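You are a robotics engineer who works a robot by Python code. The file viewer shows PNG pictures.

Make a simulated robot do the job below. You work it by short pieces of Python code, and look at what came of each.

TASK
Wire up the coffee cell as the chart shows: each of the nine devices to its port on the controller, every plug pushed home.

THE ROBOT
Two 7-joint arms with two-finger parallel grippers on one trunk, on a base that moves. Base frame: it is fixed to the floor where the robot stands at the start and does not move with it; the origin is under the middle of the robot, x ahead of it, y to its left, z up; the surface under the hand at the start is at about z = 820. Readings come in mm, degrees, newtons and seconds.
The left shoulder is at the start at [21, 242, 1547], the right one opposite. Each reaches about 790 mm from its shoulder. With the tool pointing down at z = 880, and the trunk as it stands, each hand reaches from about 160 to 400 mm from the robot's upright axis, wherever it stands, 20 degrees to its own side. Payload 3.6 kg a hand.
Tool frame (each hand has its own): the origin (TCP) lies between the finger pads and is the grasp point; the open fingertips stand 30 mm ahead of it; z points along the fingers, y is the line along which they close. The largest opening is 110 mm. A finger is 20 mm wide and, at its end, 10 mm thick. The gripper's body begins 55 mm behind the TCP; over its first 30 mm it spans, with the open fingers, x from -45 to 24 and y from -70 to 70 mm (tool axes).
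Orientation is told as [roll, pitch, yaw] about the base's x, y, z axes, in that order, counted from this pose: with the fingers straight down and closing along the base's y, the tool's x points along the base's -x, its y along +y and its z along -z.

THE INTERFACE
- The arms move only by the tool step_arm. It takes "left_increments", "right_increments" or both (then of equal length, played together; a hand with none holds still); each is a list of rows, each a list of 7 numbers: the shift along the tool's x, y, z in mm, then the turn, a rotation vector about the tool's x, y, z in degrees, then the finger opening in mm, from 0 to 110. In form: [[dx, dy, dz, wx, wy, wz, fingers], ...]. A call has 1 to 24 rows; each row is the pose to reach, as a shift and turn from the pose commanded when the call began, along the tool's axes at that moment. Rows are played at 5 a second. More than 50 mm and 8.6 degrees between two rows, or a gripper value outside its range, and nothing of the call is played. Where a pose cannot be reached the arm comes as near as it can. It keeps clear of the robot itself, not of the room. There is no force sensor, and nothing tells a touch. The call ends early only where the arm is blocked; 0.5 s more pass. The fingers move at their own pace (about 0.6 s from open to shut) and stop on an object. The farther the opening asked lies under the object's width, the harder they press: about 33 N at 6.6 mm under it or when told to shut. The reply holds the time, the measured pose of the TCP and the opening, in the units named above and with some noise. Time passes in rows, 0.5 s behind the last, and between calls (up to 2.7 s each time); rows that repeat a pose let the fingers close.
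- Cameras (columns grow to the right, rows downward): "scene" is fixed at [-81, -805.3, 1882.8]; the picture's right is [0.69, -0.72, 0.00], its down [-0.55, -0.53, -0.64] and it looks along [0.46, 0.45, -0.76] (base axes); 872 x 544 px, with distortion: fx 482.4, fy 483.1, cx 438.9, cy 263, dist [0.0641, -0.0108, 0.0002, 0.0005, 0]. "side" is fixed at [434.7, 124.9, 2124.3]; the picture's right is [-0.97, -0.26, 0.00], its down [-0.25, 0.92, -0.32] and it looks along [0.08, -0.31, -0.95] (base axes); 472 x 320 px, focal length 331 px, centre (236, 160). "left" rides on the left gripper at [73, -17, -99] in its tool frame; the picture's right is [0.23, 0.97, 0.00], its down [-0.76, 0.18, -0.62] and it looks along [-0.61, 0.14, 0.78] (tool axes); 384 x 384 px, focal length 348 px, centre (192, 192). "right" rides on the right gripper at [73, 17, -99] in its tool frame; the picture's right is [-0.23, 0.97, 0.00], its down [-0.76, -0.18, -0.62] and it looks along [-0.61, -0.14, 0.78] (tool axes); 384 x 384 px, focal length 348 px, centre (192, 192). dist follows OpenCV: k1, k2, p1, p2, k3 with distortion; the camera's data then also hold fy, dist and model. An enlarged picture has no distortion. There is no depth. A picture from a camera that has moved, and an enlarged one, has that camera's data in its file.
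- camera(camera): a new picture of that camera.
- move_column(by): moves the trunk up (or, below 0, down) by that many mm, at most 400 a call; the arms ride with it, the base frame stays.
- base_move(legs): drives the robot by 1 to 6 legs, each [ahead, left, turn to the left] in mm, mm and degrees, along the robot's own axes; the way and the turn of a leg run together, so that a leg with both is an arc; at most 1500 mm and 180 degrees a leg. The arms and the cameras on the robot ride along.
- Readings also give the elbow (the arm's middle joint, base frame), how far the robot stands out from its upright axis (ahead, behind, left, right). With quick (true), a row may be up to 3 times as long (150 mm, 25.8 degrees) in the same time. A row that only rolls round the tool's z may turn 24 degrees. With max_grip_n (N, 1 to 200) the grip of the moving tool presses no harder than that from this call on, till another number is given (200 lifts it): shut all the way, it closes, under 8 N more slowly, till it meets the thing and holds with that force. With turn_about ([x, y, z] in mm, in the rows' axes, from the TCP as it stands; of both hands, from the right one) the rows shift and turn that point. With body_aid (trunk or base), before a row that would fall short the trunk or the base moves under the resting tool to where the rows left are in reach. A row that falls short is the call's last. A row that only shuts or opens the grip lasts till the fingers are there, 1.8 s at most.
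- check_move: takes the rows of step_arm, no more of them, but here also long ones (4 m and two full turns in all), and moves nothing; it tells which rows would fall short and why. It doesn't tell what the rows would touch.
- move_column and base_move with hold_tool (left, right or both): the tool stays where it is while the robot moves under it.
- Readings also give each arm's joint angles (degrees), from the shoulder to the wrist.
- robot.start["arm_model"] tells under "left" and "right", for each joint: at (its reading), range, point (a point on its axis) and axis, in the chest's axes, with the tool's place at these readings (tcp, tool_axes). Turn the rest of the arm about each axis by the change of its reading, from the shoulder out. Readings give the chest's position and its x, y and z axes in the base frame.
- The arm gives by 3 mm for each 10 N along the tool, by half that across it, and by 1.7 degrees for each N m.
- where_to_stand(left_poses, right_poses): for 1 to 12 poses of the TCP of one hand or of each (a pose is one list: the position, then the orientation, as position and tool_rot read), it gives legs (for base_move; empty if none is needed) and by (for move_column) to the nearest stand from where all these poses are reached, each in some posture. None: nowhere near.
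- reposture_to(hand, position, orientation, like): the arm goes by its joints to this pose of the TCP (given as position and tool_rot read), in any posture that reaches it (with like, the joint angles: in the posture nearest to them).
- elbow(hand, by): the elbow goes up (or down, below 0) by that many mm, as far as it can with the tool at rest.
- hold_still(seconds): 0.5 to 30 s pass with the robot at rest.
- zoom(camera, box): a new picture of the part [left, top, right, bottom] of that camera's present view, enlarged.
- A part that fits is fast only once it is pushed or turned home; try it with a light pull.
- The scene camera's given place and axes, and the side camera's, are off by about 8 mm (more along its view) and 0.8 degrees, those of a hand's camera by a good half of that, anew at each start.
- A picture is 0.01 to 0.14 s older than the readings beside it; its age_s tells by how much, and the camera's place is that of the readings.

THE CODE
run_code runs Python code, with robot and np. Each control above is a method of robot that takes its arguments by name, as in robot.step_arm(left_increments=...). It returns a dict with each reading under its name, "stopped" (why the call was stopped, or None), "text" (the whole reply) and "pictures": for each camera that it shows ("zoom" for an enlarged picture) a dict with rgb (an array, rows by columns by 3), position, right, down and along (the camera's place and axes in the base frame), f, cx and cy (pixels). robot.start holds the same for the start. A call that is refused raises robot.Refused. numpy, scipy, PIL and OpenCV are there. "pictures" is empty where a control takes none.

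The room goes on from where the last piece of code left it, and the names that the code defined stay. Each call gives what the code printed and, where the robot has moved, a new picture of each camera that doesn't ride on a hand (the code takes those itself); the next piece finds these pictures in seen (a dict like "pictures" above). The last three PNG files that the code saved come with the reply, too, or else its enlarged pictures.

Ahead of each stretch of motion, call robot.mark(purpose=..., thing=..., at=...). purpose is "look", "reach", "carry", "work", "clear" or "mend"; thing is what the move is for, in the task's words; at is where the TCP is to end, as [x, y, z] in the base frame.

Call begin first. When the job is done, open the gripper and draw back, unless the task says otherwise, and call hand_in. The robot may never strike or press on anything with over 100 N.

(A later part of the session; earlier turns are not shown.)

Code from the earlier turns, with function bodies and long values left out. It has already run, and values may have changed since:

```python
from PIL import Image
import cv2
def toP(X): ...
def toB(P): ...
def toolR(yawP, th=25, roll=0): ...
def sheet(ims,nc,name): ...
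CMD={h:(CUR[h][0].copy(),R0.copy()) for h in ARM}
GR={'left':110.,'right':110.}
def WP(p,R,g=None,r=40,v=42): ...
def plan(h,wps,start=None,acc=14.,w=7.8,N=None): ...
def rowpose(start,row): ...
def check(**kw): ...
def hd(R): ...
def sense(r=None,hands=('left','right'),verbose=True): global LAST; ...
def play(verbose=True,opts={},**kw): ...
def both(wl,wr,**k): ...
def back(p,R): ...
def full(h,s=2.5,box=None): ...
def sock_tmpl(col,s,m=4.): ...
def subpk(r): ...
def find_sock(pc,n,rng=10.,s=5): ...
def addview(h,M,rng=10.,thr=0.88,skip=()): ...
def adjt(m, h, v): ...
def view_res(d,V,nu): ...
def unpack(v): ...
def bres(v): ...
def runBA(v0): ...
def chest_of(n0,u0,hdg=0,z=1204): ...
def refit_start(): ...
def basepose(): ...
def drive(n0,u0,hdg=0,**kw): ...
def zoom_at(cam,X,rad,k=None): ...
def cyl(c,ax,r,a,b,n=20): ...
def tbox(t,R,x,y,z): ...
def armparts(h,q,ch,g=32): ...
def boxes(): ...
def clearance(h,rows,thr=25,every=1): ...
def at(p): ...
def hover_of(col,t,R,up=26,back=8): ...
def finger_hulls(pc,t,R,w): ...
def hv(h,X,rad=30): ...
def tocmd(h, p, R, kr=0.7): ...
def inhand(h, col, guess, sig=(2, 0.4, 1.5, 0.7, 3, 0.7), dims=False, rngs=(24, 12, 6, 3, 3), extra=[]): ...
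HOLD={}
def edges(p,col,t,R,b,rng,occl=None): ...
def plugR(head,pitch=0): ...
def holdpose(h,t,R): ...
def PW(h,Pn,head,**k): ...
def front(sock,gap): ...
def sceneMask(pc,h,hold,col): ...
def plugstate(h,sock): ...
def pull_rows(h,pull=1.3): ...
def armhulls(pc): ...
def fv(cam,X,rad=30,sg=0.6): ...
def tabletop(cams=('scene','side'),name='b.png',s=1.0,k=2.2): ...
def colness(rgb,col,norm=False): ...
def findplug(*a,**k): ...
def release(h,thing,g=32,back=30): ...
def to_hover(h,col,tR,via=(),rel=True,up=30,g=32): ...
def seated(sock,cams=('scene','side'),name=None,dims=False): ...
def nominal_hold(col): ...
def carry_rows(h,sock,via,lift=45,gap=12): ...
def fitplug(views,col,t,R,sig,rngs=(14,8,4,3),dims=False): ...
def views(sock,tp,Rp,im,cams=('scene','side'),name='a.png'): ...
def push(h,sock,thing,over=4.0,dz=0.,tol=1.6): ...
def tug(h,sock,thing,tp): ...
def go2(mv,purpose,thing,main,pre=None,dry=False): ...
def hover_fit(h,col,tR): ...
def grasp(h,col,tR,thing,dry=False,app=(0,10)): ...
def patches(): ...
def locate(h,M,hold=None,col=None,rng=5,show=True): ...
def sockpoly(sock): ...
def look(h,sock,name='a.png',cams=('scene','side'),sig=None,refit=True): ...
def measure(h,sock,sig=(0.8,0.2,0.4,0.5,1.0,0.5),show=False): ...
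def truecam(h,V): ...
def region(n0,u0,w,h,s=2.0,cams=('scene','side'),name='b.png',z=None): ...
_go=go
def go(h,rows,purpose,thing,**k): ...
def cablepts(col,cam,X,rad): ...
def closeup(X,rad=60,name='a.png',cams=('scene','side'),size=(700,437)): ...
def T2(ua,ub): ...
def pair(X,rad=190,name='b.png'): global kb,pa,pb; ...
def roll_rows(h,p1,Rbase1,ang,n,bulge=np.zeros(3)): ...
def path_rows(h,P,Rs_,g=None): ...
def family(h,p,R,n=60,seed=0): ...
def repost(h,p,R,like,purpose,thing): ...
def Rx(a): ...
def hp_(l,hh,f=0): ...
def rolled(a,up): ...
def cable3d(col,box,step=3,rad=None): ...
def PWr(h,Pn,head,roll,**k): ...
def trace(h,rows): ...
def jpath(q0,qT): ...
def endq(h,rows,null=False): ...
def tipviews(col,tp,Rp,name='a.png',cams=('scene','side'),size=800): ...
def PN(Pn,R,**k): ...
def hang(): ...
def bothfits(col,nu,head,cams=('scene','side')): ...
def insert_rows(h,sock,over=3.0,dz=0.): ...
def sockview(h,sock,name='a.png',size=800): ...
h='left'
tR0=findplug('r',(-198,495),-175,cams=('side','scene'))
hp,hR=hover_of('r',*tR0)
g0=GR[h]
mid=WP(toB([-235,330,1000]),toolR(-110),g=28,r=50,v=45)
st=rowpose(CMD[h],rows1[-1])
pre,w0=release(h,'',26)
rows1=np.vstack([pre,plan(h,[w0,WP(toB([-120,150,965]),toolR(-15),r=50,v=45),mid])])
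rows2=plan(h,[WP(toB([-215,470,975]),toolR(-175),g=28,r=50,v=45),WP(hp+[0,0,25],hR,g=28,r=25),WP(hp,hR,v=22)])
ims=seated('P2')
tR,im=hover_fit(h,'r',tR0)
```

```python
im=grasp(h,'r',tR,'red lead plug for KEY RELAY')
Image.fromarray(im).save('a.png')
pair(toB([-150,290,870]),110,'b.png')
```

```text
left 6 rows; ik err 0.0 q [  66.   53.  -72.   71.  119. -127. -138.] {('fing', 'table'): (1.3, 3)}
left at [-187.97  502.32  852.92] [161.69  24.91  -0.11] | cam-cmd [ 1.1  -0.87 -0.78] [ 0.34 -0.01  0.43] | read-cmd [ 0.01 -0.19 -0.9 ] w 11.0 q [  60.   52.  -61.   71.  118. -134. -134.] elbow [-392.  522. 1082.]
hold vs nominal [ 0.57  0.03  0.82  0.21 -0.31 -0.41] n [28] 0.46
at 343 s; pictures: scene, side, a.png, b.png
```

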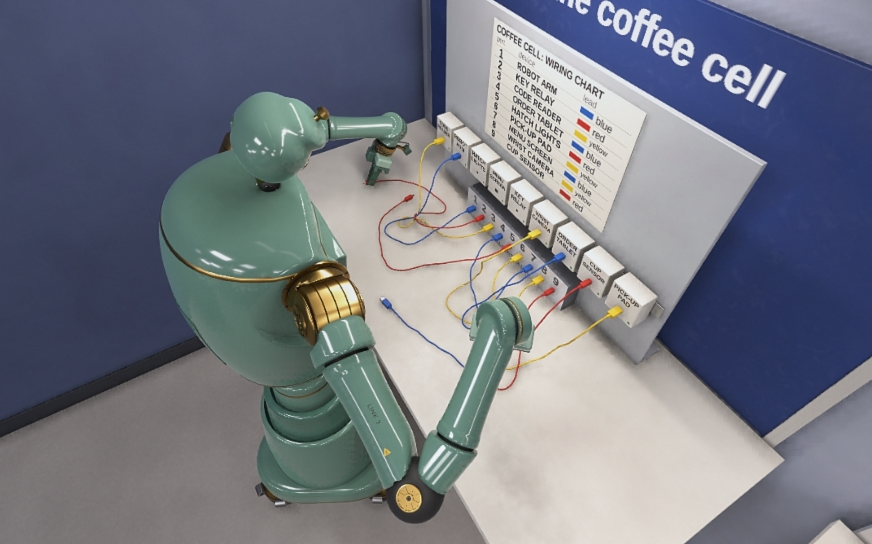

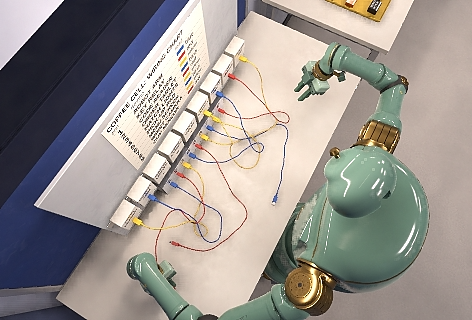

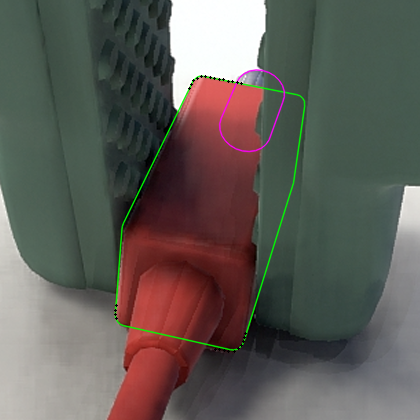

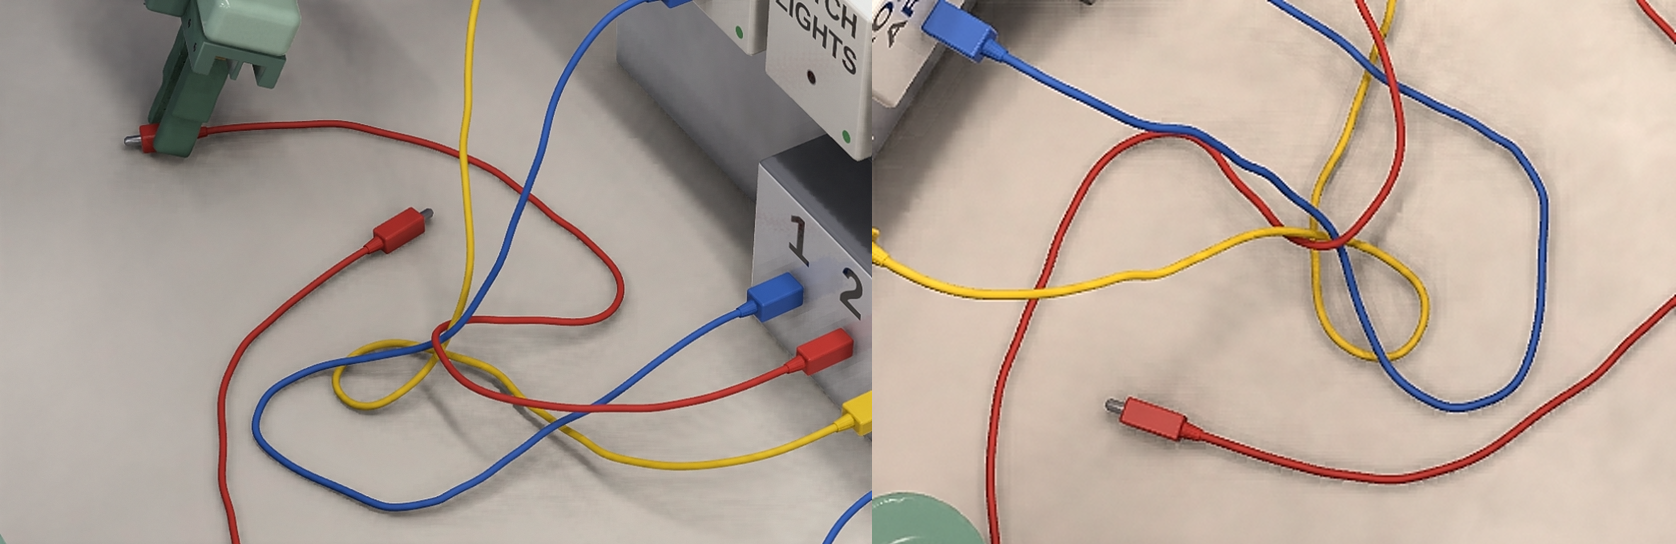

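```python
rows=plan(h,[WP(CMD[h][0]+[0,0,50],CMD[h][1],r=35,v=25),PW(h,[-285,555,975],-192,r=60,v=38),PW(h,[-395,555,1005],-160,r=70,v=38),PW(h,[-335,390,1020],-105,v=42)])
print(len(rows)); trace(h,rows[::3]); go(h,rows,'carry','red lead plug for KEY RELAY',dry=True)
```

```text
19
[  63.   53.  -65.   72.  119. -133. -134.] [-393.  528. 1091.] [-114.  478. 1034.] 0.0
[  74.   64.  -73.   84.  136. -141. -123.] [-418.  563. 1144.] [-138.  498. 1112.] 0.0
[  88.   81.  -83.   97.  153. -146. -107.] [-494.  599. 1192.] [-209.  549. 1181.] 0.0
[  91.   93.  -83.  105.  160. -143.  -91.] [-561.  608. 1203.] [-273.  578. 1200.] 0.0
[  87.   97.  -78.  112.  160. -131.  -74.] [-579.  608. 1209.] [-293.  561. 1210.] 0.0
[  85.   96.  -75.  120.  154. -113.  -55.] [-576.  608. 1210.] [-301.  520. 1216.] 0.0
[  84.   96.  -73.  125.  149. -103.  -44.] [-573.  608. 1210.] [-307.  494. 1219.] 0.0
left 20 rows; ik err 0.0 q [  70.   96.  -61.  125.  149. -101.  -45.] {('fing', 'table'): (9.0, 0)}
every row is in reach
at 343 s; pictures: scene, side
```

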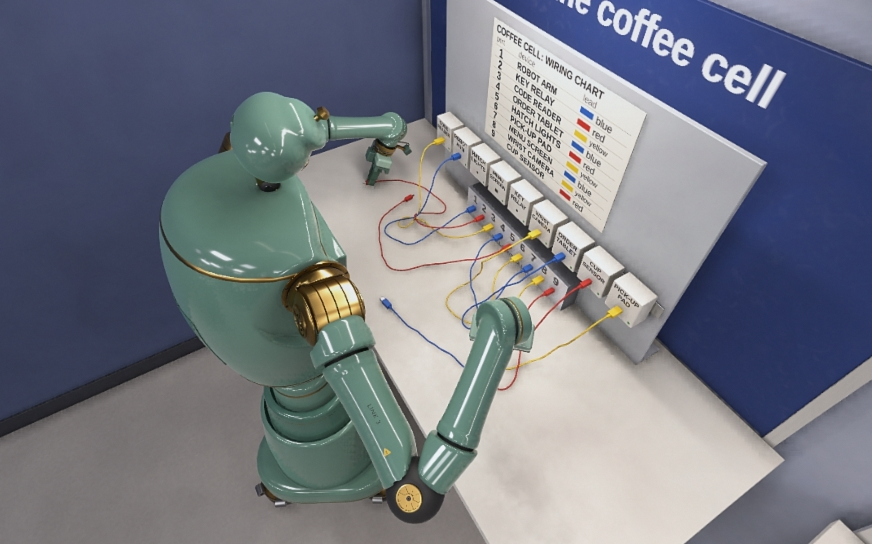

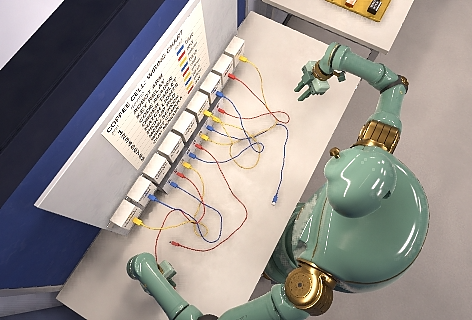

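```python
go(h,rows,'carry','red lead plug for KEY RELAY',settle=False)
pair(toB([-220,310,900]),170,'b.png')
```

```text
left 19 rows; ik err 0.0 q [  71.   96.  -62.  125.  149. -101.  -45.] {('fing', 'table'): (9.0, 0)}
left at [-328.59  416.7  1044.82] [-104.06   24.63   -0.44] | cam-cmd [-0.83 -0.29 -1.65] [0.15 0.14 0.34] | read-cmd [-1.54 -0.07 -1.87] w 11.0 q [  78.   96.  -68.  125.  149. -102.  -44.] elbow [-573.  608. 1213.]
at 347 s; pictures: scene, side, b.png
```

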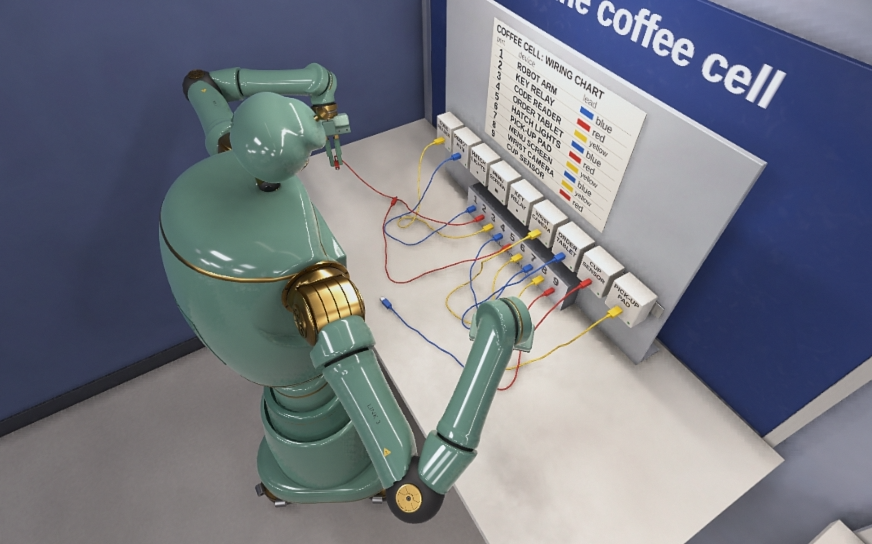

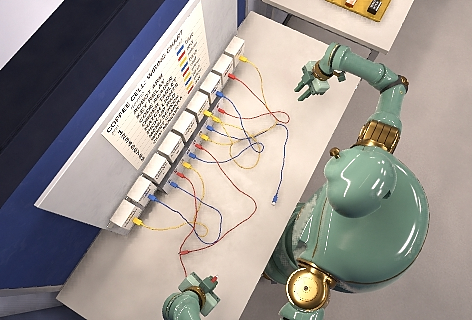

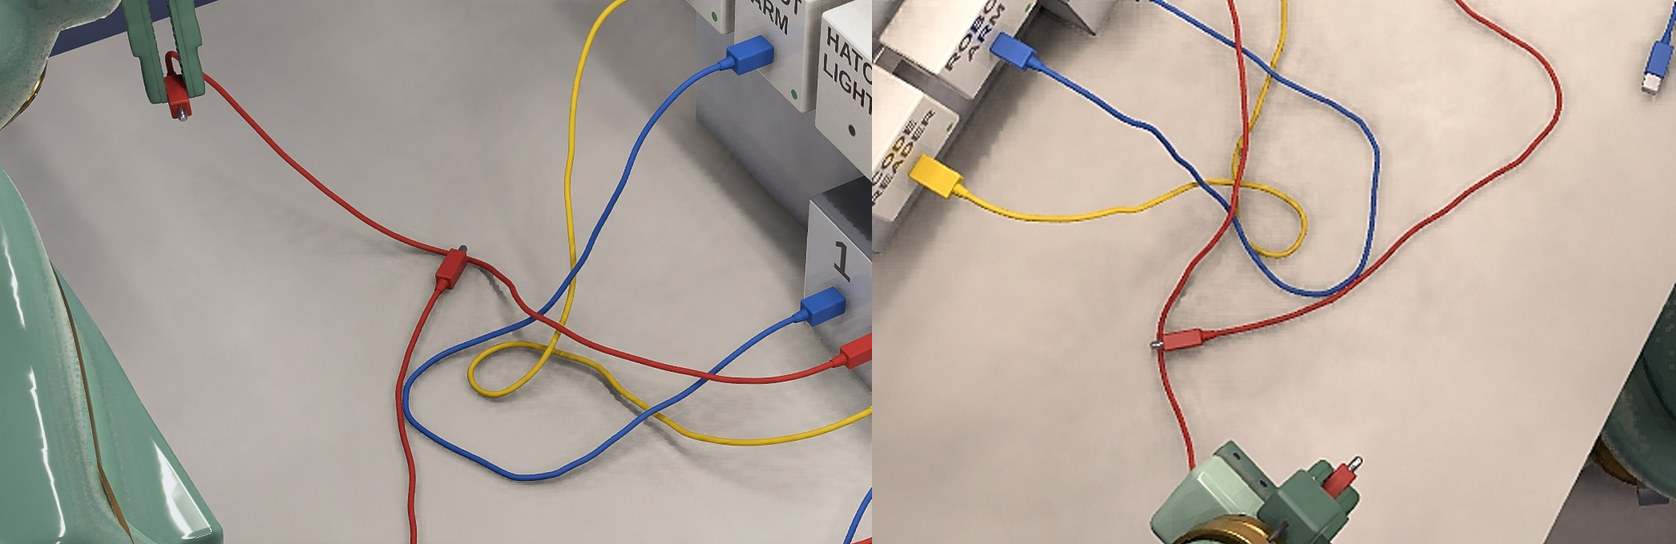

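```python
pair(toB([-170,395,830]),35,'a.png')
region(-60,560,400,340,s=2.0,name='b.png')
G=cable3d('r',((-400,-60),(150,560),(820,1040)),step=3)
im=np.full((900,1700,3),255,np.uint8)
for n,u,z in G:
    cv2.circle(im,(int((570-u)*2),int(-n*2)),1,(int(min(255,(z-820)*1.2)),0,int(max(0,255-(z-820)*1.2))),-1)
    cv2.circle(im,(int(860+(n+410)*2),int((1060-z)*1.8)),1,(200,0,0),-1)
    cv2.circle(im,(int(860+(570-u)*2),int(450+(1060-z)*1.8)),1,(200,0,0),-1)
Image.fromarray(im).save('c.png')
```

```text
at 347 s; pictures: a.png, b.png, c.png
```

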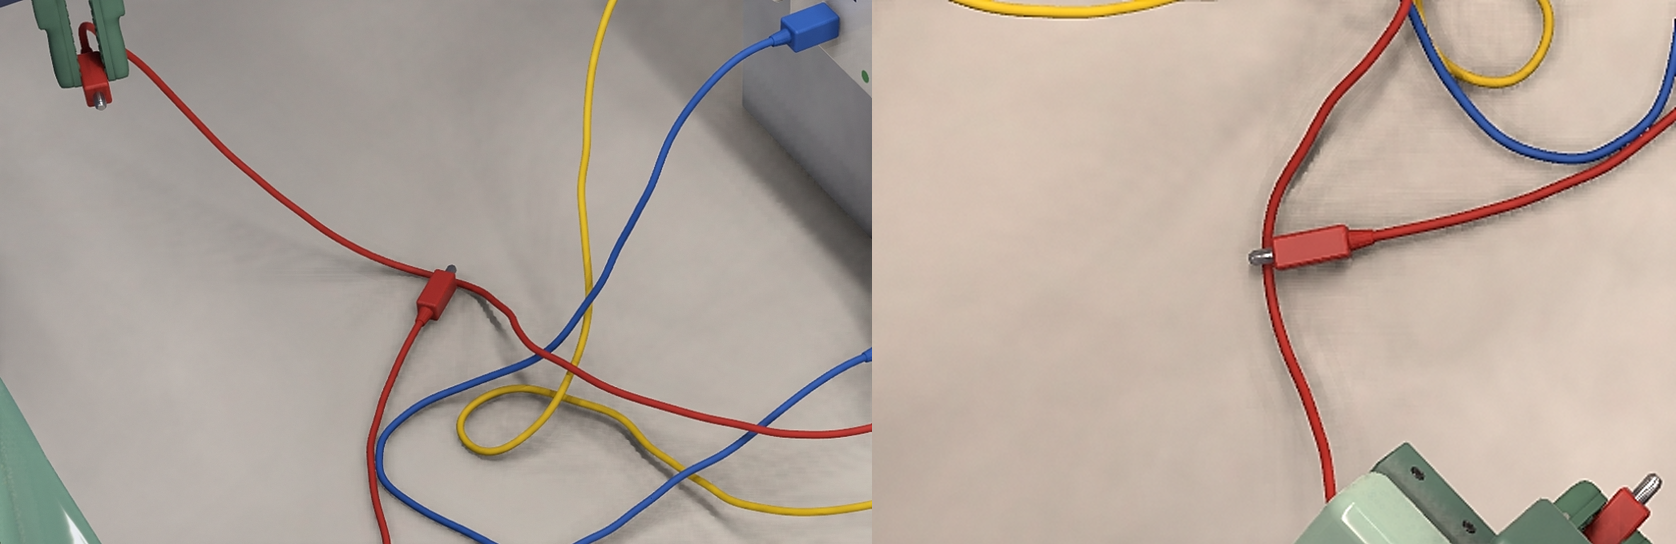

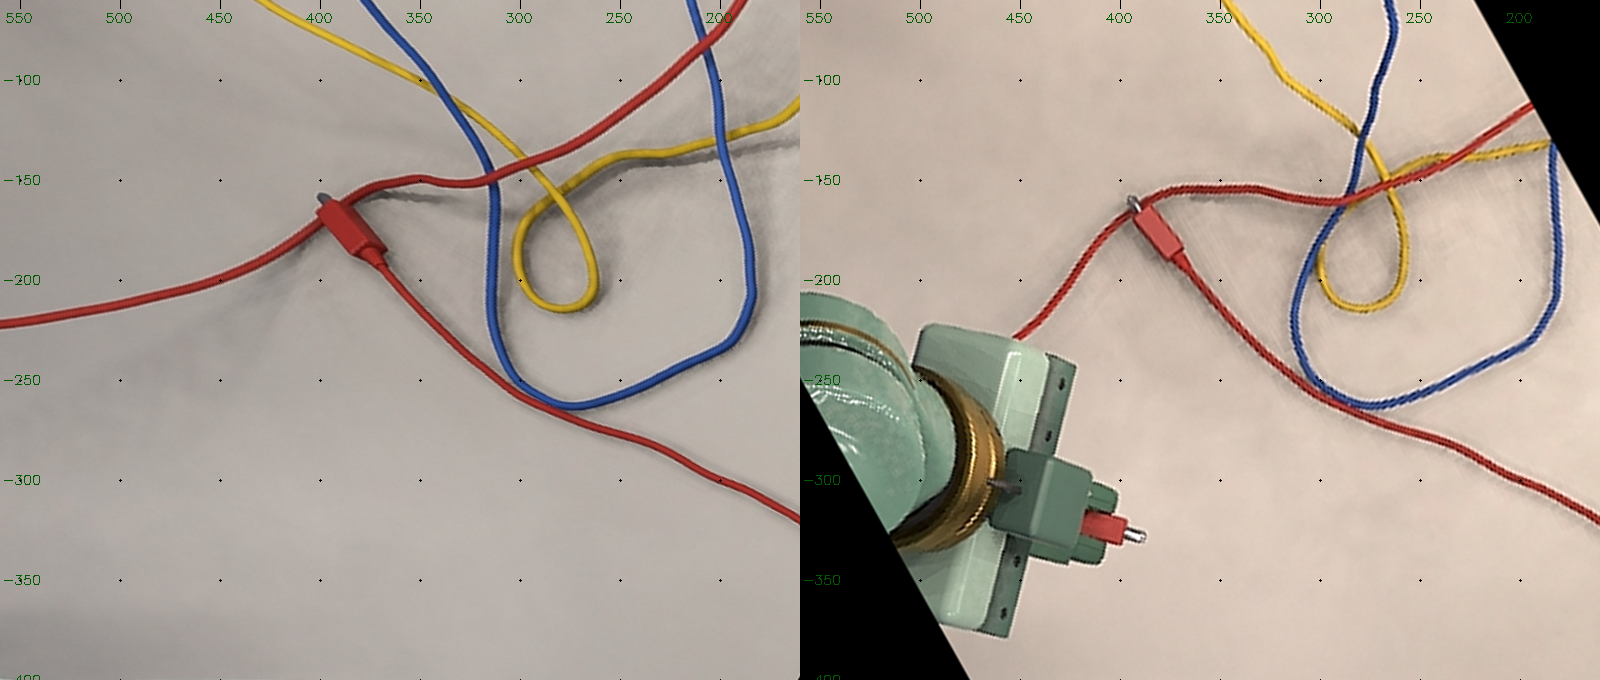

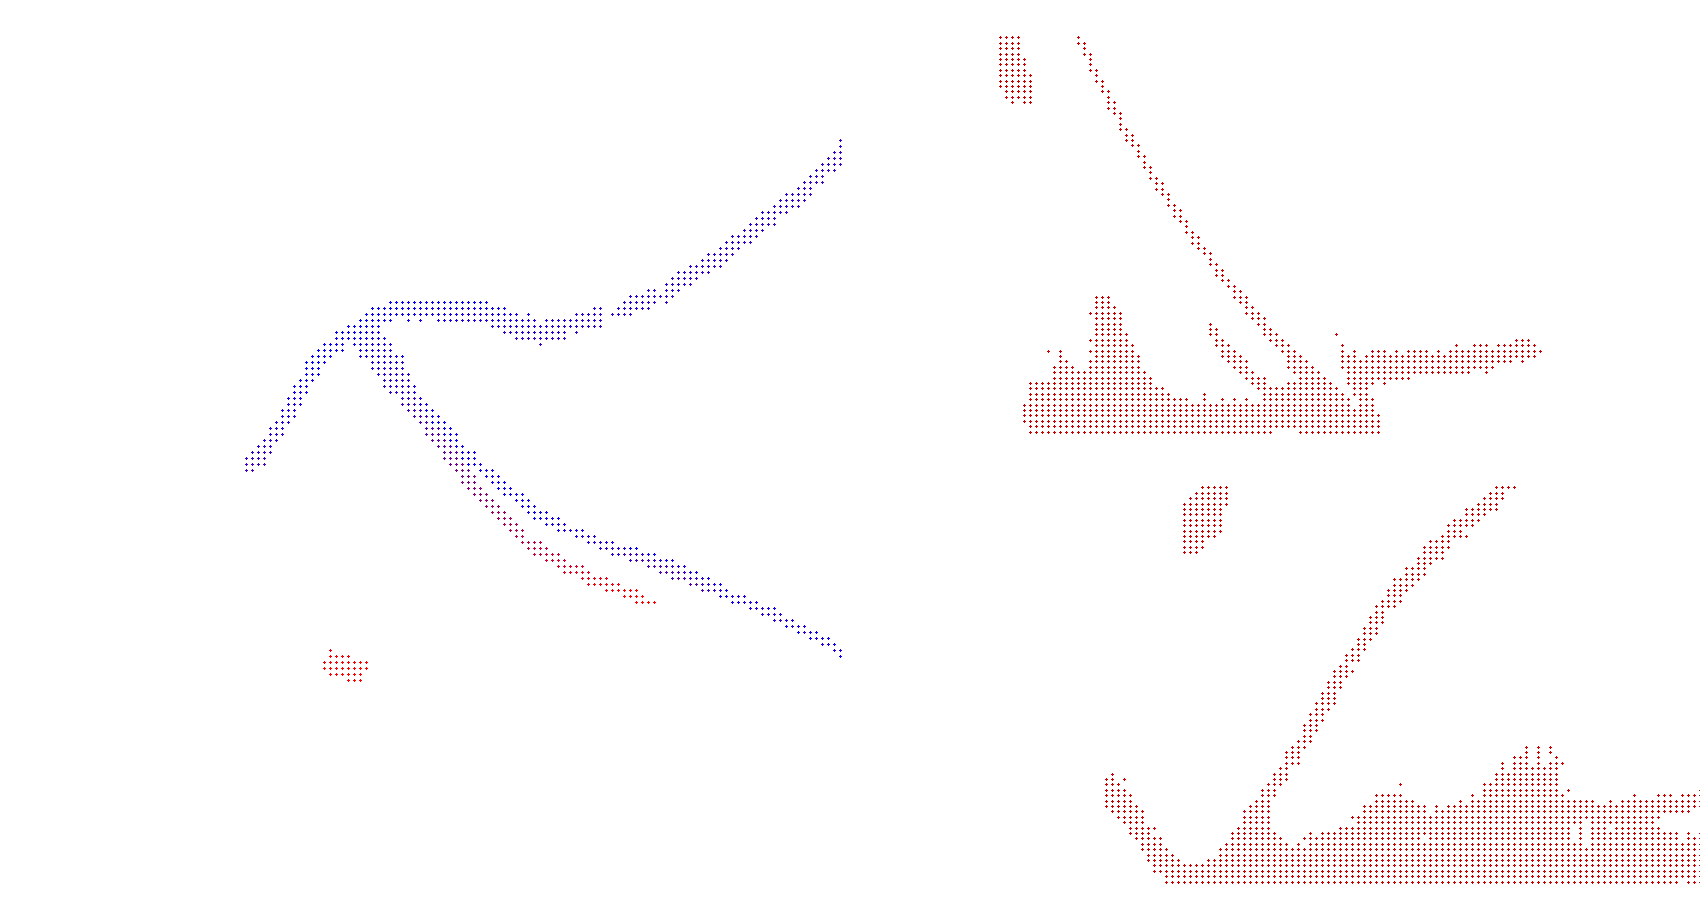

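```python
rows=plan(h,[PW(h,[-195,440,1035],-100,r=70,v=40),PW(h,[-150,415,1125],-90,v=32)])
print(len(rows)); trace(h,rows[::2]); clearance(h,rows,40); print(check(left=rows)[:400])
print([ (j['range']) for j in robot.start['arm_model']['left']['joints']] if 'joints' in robot.start['arm_model']['left'] else robot.start['arm_model']['left'].keys())
```

```text
9
[  77.   95.  -67.  123.  149. -103.  -44.] [-567.  608. 1212.] [-300.  497. 1220.] 0.0
[  77.   87.  -64.  111.  151. -110.  -42.] [-525.  605. 1197.] [-251.  516. 1226.] 0.0
[  82.   75.  -63.   93.  153. -122.  -35.] [-466.  590. 1186.] [-188.  536. 1247.] 0.0
[  94.   68.  -66.   84.  157. -129.  -24.] [-427.  574. 1203.] [-157.  529. 1298.] 0.0
[ 101.   65.  -71.   81.  159. -130.  -19.] [-416.  567. 1219.] [-150.  523. 1324.] 0.0
left 9 rows; ik err 0.0 q [ 104.   66.  -75.   81.  159. -128.  -21.] {}
every row is in reach
dict_keys(['at', 'range', 'point', 'axis', 'slides', 'tcp', 'tool_axes'])
at 347 s; pictures: scene, side
```

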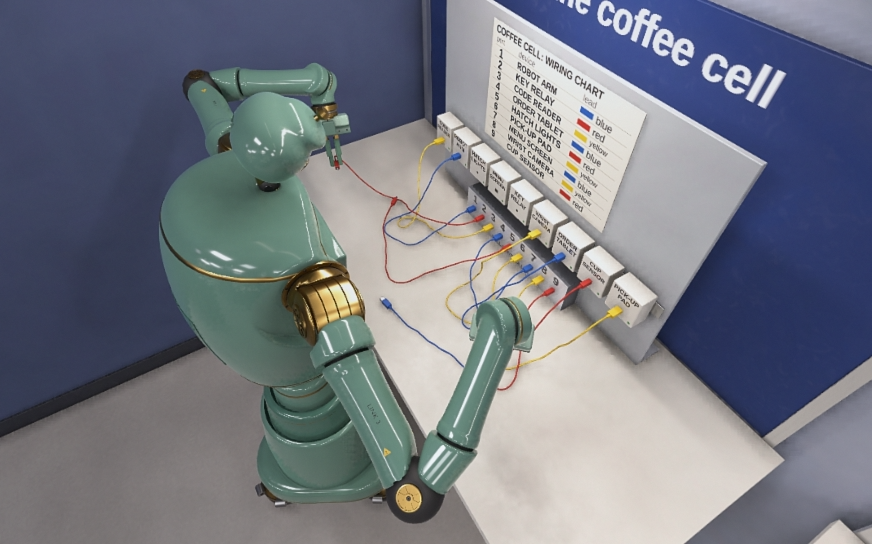

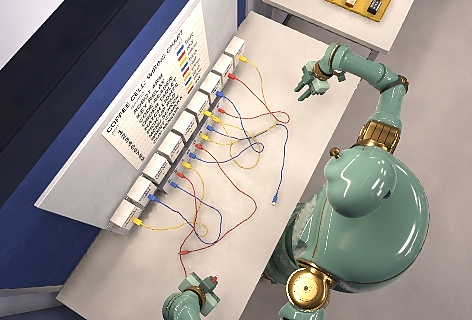

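```python
_go(h,rows,'mend','red lead for KEY RELAY: free its cable from the other red plug',settle=True)
pair(toB([-170,370,900]),150,'b.png')
```

```text
left 10 rows; ik err 0.0 q [ 105.   66.  -77.   81.  159. -127.  -22.] {}
left at [-150.46  441.8  1150.05] [-89.33  24.37  -0.34] | cam-cmd [-0.63 -1.18 -1.42] [0.34 0.02 0.12] | read-cmd [ 0.47  0.03 -1.57] w 11.0 q [  98.   65.  -68.   81.  159. -131.  -18.] elbow [-415.  565. 1215.]
at 349 s; pictures: scene, side, b.png
```

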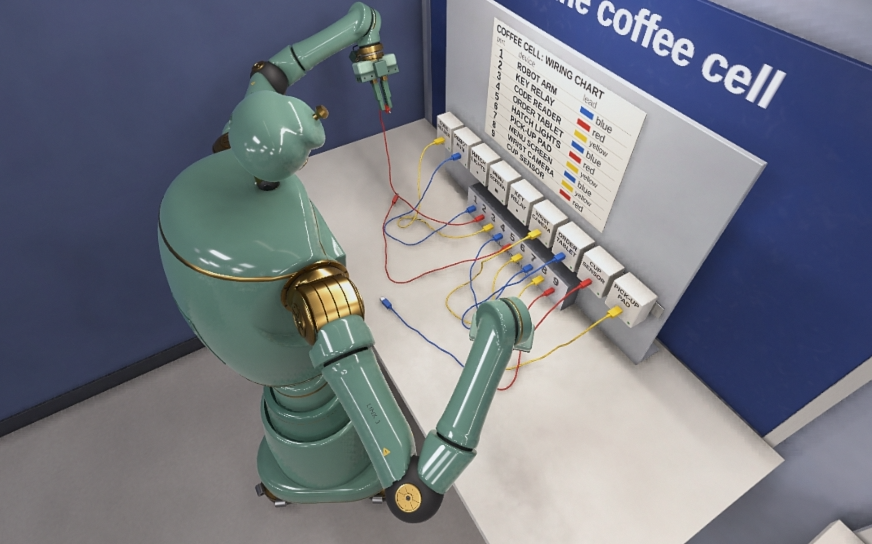

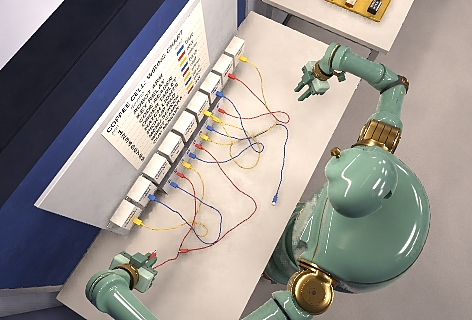

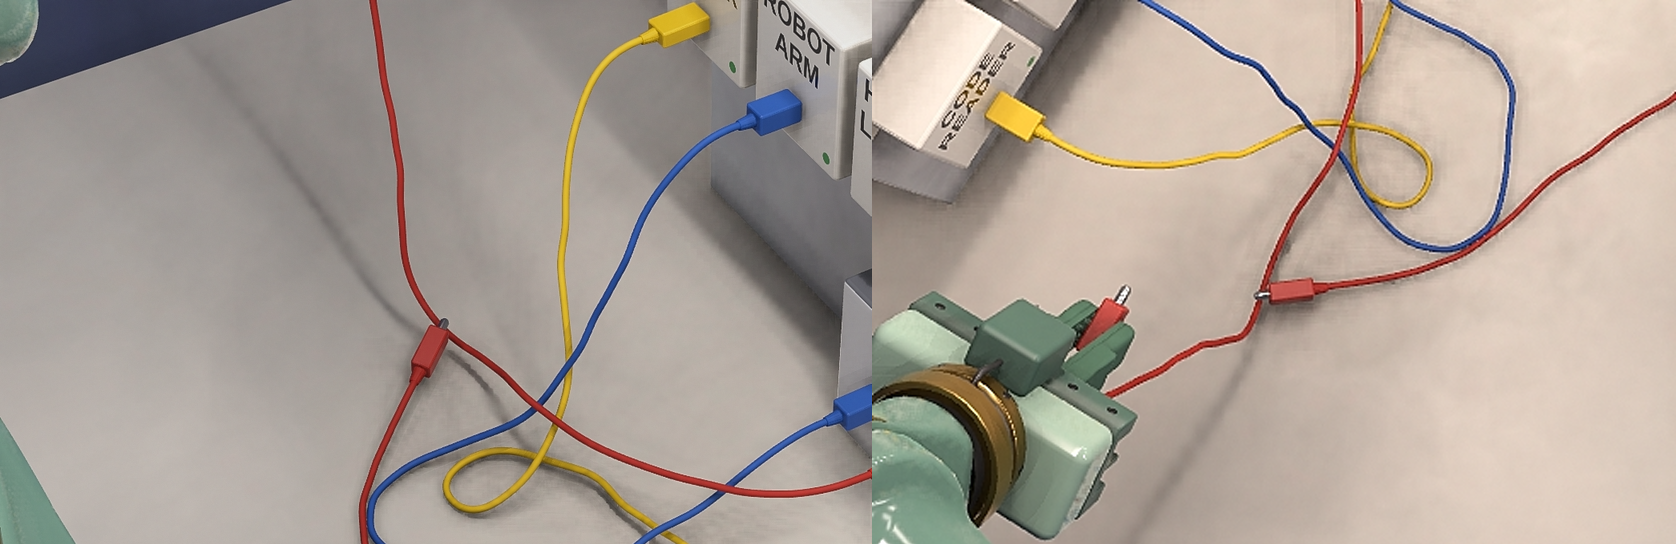

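```python
rows=plan(h,[PW(h,[-100,400,1180],-82,v=22)])
print(len(rows)); trace(h,rows[::2]); print(boxes().keys(), boxes().get('board'))
_go(h,rows,'mend','red lead for KEY RELAY: free its cable from the other red plug',settle=True,thr=60,dry=True)
```

```text
5
[ 102.   64.  -72.   79.  159. -130.  -19.] [-413.  563. 1224.] [-146.  521. 1330.] 0.0
[ 108.   59.  -76.   72.  160. -131.  -15.] [-391.  546. 1244.] [-127.  512. 1359.] 0.0
[ 112.   55.  -78.   66.  160. -132.  -13.] [-377.  532. 1259.] [-115.  506. 1379.] 0.0
dict_keys(['ctrl', 'panel', 'table', 'wall', 'CODE', 'ROBOT', 'HATCH', 'MENU', 'KEY', 'WRIST', 'ORDER', 'CUP', 'PICK', 'plugP3', 'plugCODE', 'plugP6', 'plugPICK', 'plugP7', 'plugP9', 'plugCUP', 'plugP8', 'plugWRIST', 'plugORDER', 'plugP4', 'plugROBOT', 'plugP1', 'plugP5', 'plugP2']) None
left 6 rows; ik err 0.0 q [ 113.   55.  -80.   66.  161. -131.  -14.] {}
every row is in reach
at 349 s; pictures: scene, side
```

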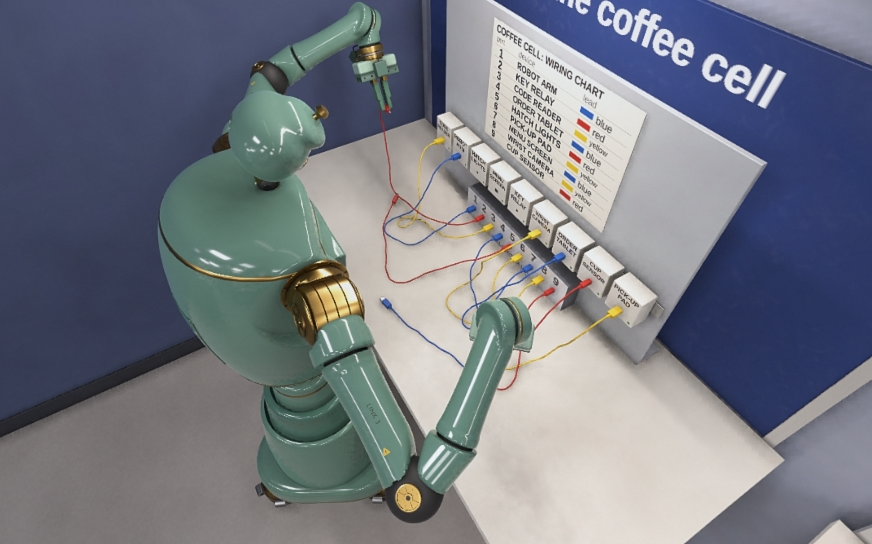

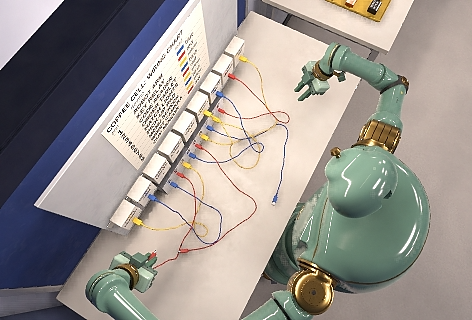

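```python
_go(h,rows,'mend','red lead for KEY RELAY: free its cable from the other red plug',settle=True)
pair(toB([-170,370,900]),150,'b.png')
```

```text
left 6 rows; ik err 0.0 q [ 113.   55.  -80.   66.  161. -131.  -14.] {}
left at [-103.74  426.29 1205.81] [-80.99  24.54  -0.21] | cam-cmd [-0.07 -1.55 -0.66] [ 0.15 -0.03  0.51] | read-cmd [-0.59 -0.81 -0.77] w 11.0 q [ 108.   55.  -71.   67.  159. -136.   -9.] elbow [-375.  533. 1248.]
at 351 s; pictures: scene, side, b.png
```

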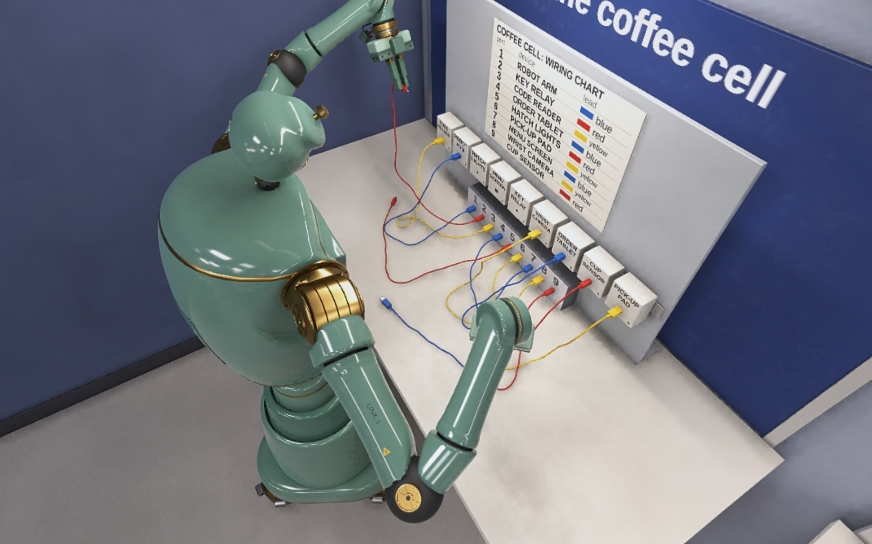

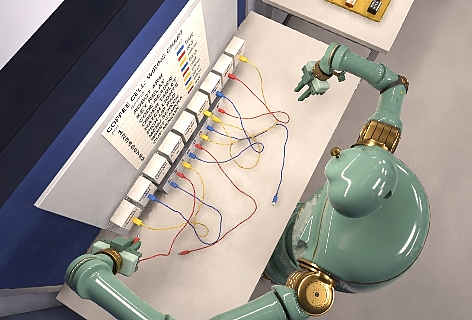

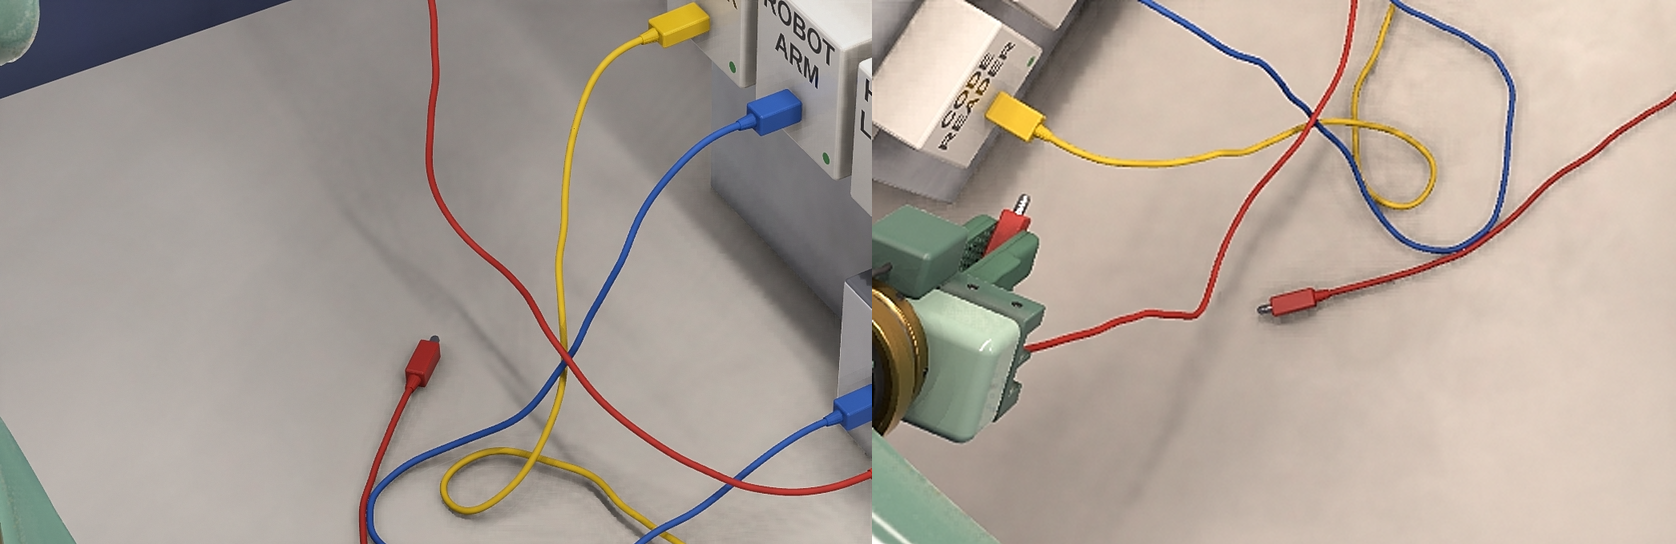

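```python
rows=carry_rows(h,'KEY',[PW(h,[-215,220,1170],-55,r=80,v=45),PW(h,[-200,30,1075],-12,r=60,v=45),PW(h,[-100,0,1013],-1,r=20,v=38)],lift=0)
print(len(rows)); trace(h,rows[::3]); go(h,rows,'carry','red lead plug for KEY RELAY',dry=True)
```

```text
19
[ 109.   56.  -74.   69.  159. -133.   -9.] [-379.  535. 1252.] [-120.  500. 1379.] 0.0
[ 110.   63.  -75.   99.  150. -114.   11.] [-409.  558. 1247.] [-191.  416. 1374.] 0.0
[ 115.   57.  -78.  123.  136. -100.   50.] [-389.  540. 1267.] [-273.  291. 1358.] 0.0
[119.  32. -90. 125. 117. -94.  97.] [-312.  436. 1304.] [-299.  147. 1308.] 0.0
[115.  10. -99. 106. 108. -95. 120.] [-273.  318. 1292.] [-265.   32. 1248.] 0.0
[105.   2. -98.  82. 102. -95. 111.] [-261.  276. 1237.] [-178.    0. 1208.] 0.0
[100.  -2. -93.  67.  99. -95. 100.] [-262.  256. 1213.] [-129.   -1. 1204.] 0.0
left 20 rows; ik err 0.0 q [  96.   -2.  -87.   67.   95. -100.  101.] {}
every row is in reach
at 351 s; pictures: scene, side
```

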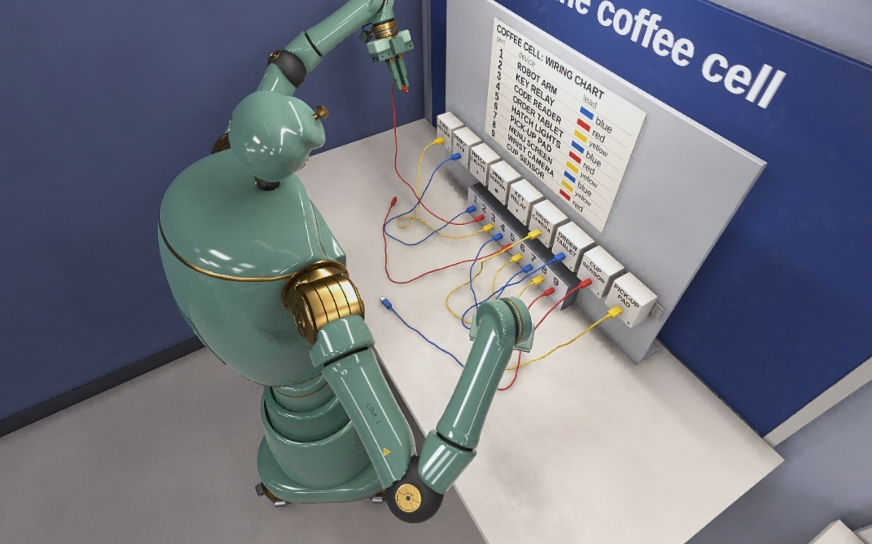

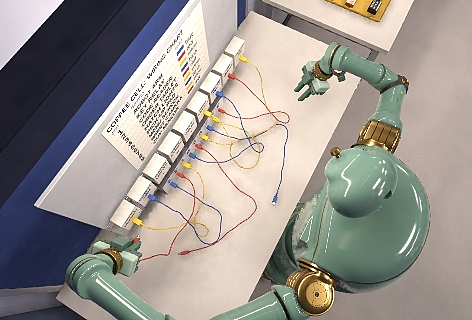

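```python
go(h,rows,'carry','red lead plug for KEY RELAY')
tp,Rp=look(h,'KEY'); tipviews('r',tp,Rp,'b.png')
```

```text
left 20 rows; ik err 0.0 q [  96.   -2.  -87.   67.   95. -100.  101.] {}
left at [ -47.25   -1.35 1029.22] [ 0.57 24.72  0.1 ] | cam-cmd [ 2.66 -0.65 -2.14] [ 0.28 -0.1   0.2 ] | read-cmd [ 1.57 -1.23 -2.47] w 10.9 q [ 104.   -2. -100.   67.  103.  -89.  100.] elbow [-263.  252. 1229.]
locate [('MENU', 1.0), ('MENUled', 0.99), ('MENUt2', 0.99), ('KEYled', 0.99), ('KEYt1', 0.99), ('WRISTt1', 0.99), ('P3d', 0.98), ('P4d', 0.97), ('P5d', 0.98), ('P6d', 0.98), ('txt5', 0.96)] shift(n,u,z) [-2.18  1.42  1.03] [0.02 0.04 0.15] sd [0.11 0.09 0.05] res 1.5
in-hand change [-0.1  -0.05 -0.01  0.08 -0.62  0.02] n [30] med 0.36
KEY front-socket [-21.43   0.48  -1.51] tip [-11.93   0.54  -1.41] yaw,pitch(up),roll [0.37 0.6  0.38] | est-cmd [ 0.55  1.45 -1.12]
at 355 s; pictures: scene, side, a.png, b.png
```

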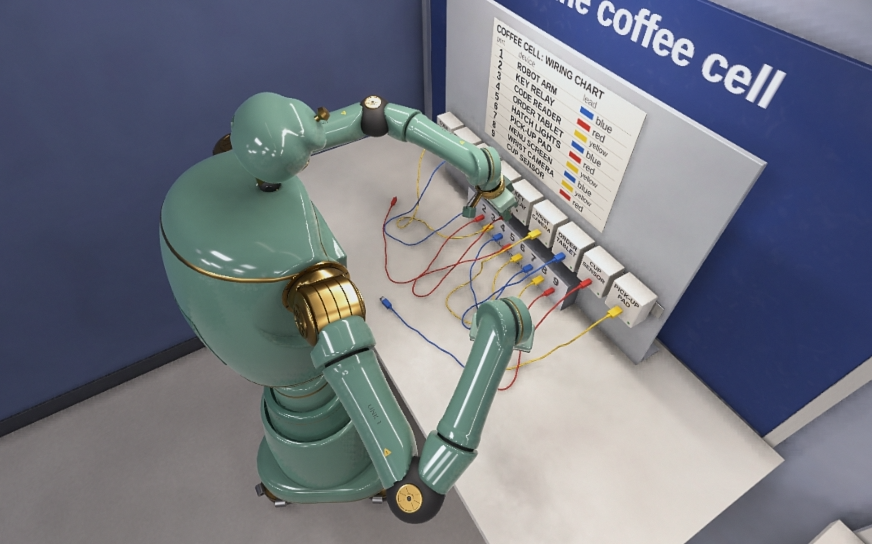

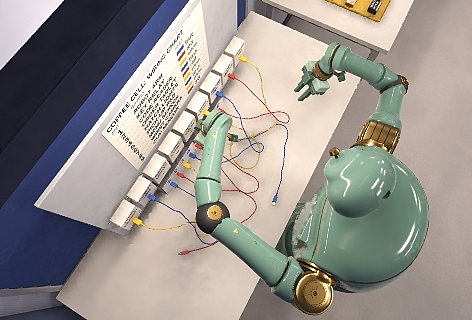

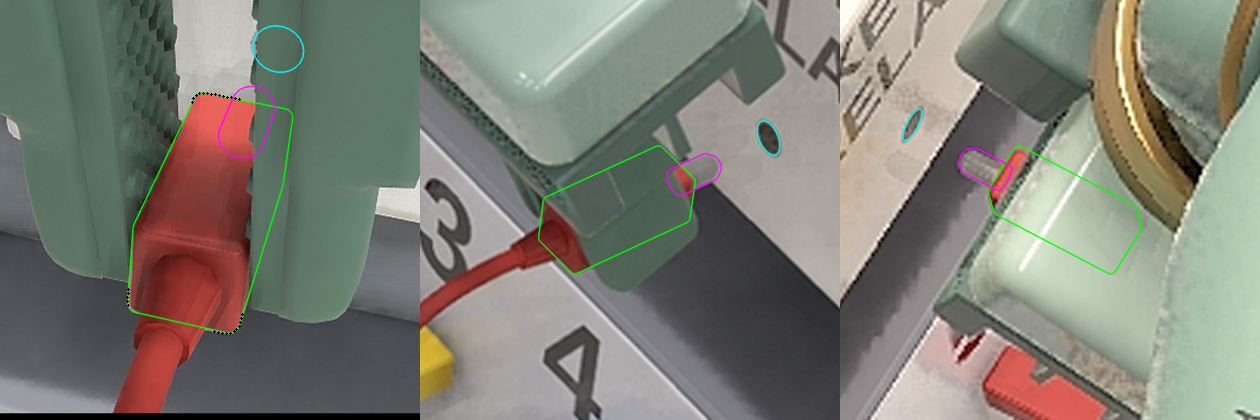

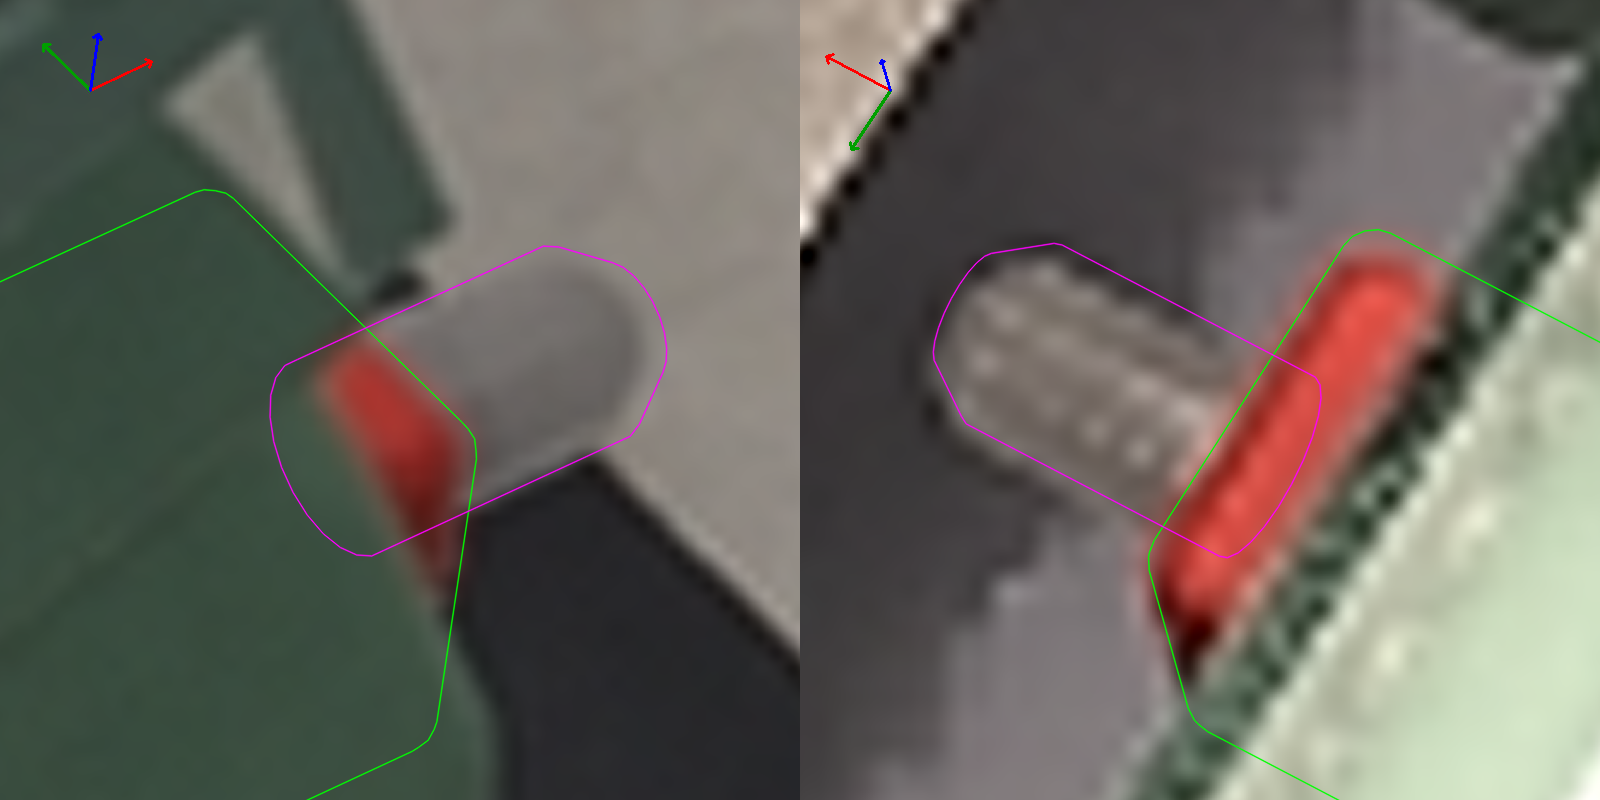

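```python
H0=HOLD[h]; HOLD[h]=(H0[0]+H0[1]@np.array([-0.4,0.25,-0.1]),H0[1])
ok=push(h,'KEY','red lead plug in KEY RELAY',over=5.2,dz=0.,tol=1.9); print(ok)
```

```text
left 8 rows; ik err 0.0 q [ 95.  -5. -84.  58.  94. -99.  93.] {('fing', 'KEY'): (1.6, 7)}
in-hand change [ 0.59 -0.13  0.03 -0.02 -0.35  0.22] n [30] med 0.28
KEY front-socket [ 0.51 -0.37  0.08] tip [10.01 -0.35  0.05] yaw,pitch(up),roll [ 0.11 -0.16  0.14] | est-cmd [-4.49  1.18 -0.82]
arm gave [-5.04 -0.27  0.3 ]
in-hand change [ 0.59 -0.13  0.03 -0.02 -0.37  0.24] n [30] med 0.31
KEY front-socket [ 0.6  -0.38 -0.01] tip [10.1  -0.35  0.03] yaw,pitch(up),roll [0.16 0.3  0.09] | est-cmd [ 1.95  1.47 -1.43]
plug moved [ 0.1  -0.01 -0.1 ] arm gave [ 1.39  0.01 -0.31]
FAST
True
at 358 s; pictures: scene, side, a.png
```

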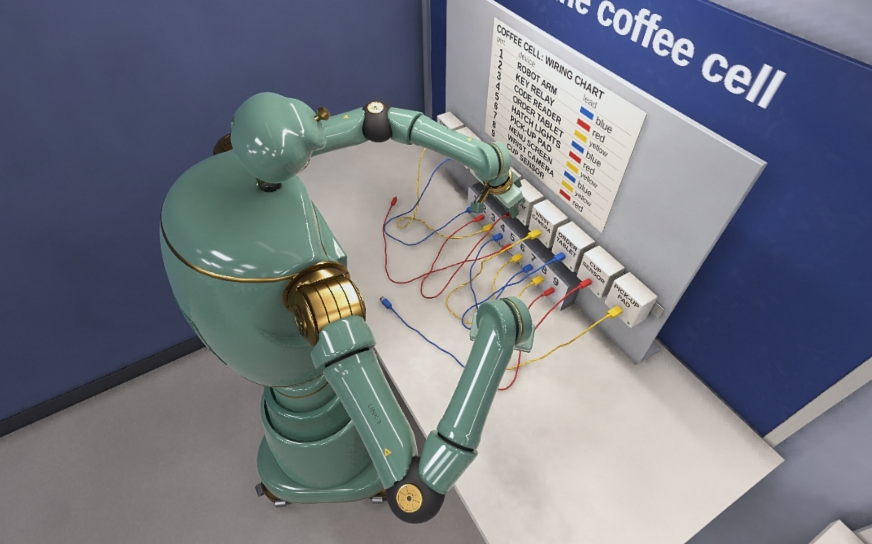

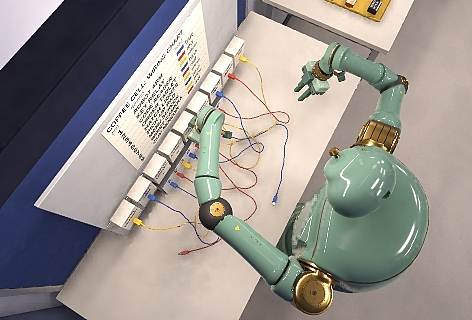

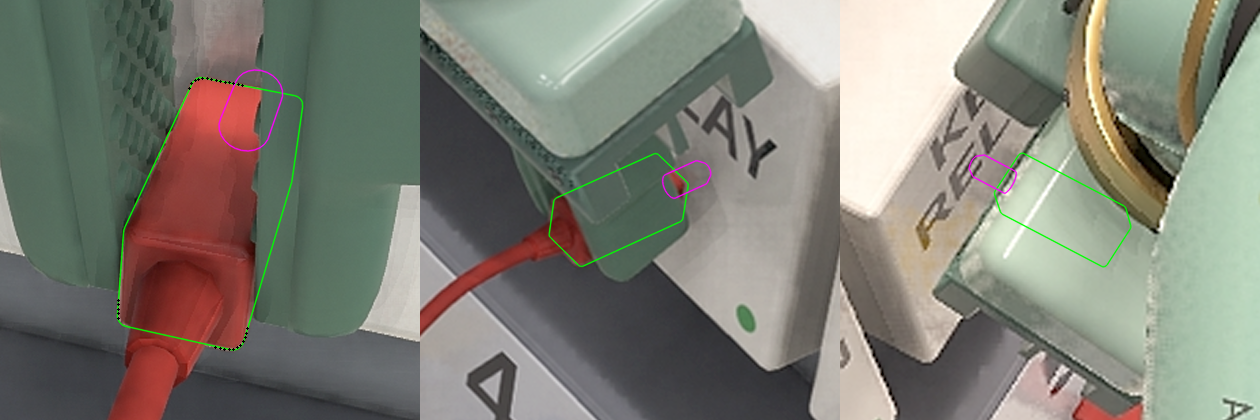

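```python
tabletop()
tR0=findplug('r',(-182,385),42,cams=('side','scene'),name='a.png')
```

```text
plug front [-167.41  390.78  826.81] heading,pitch,roll [43.23 -0.09  0.03] n [75, 80] med 0.31
at 358 s; pictures: b.png, a.png
```

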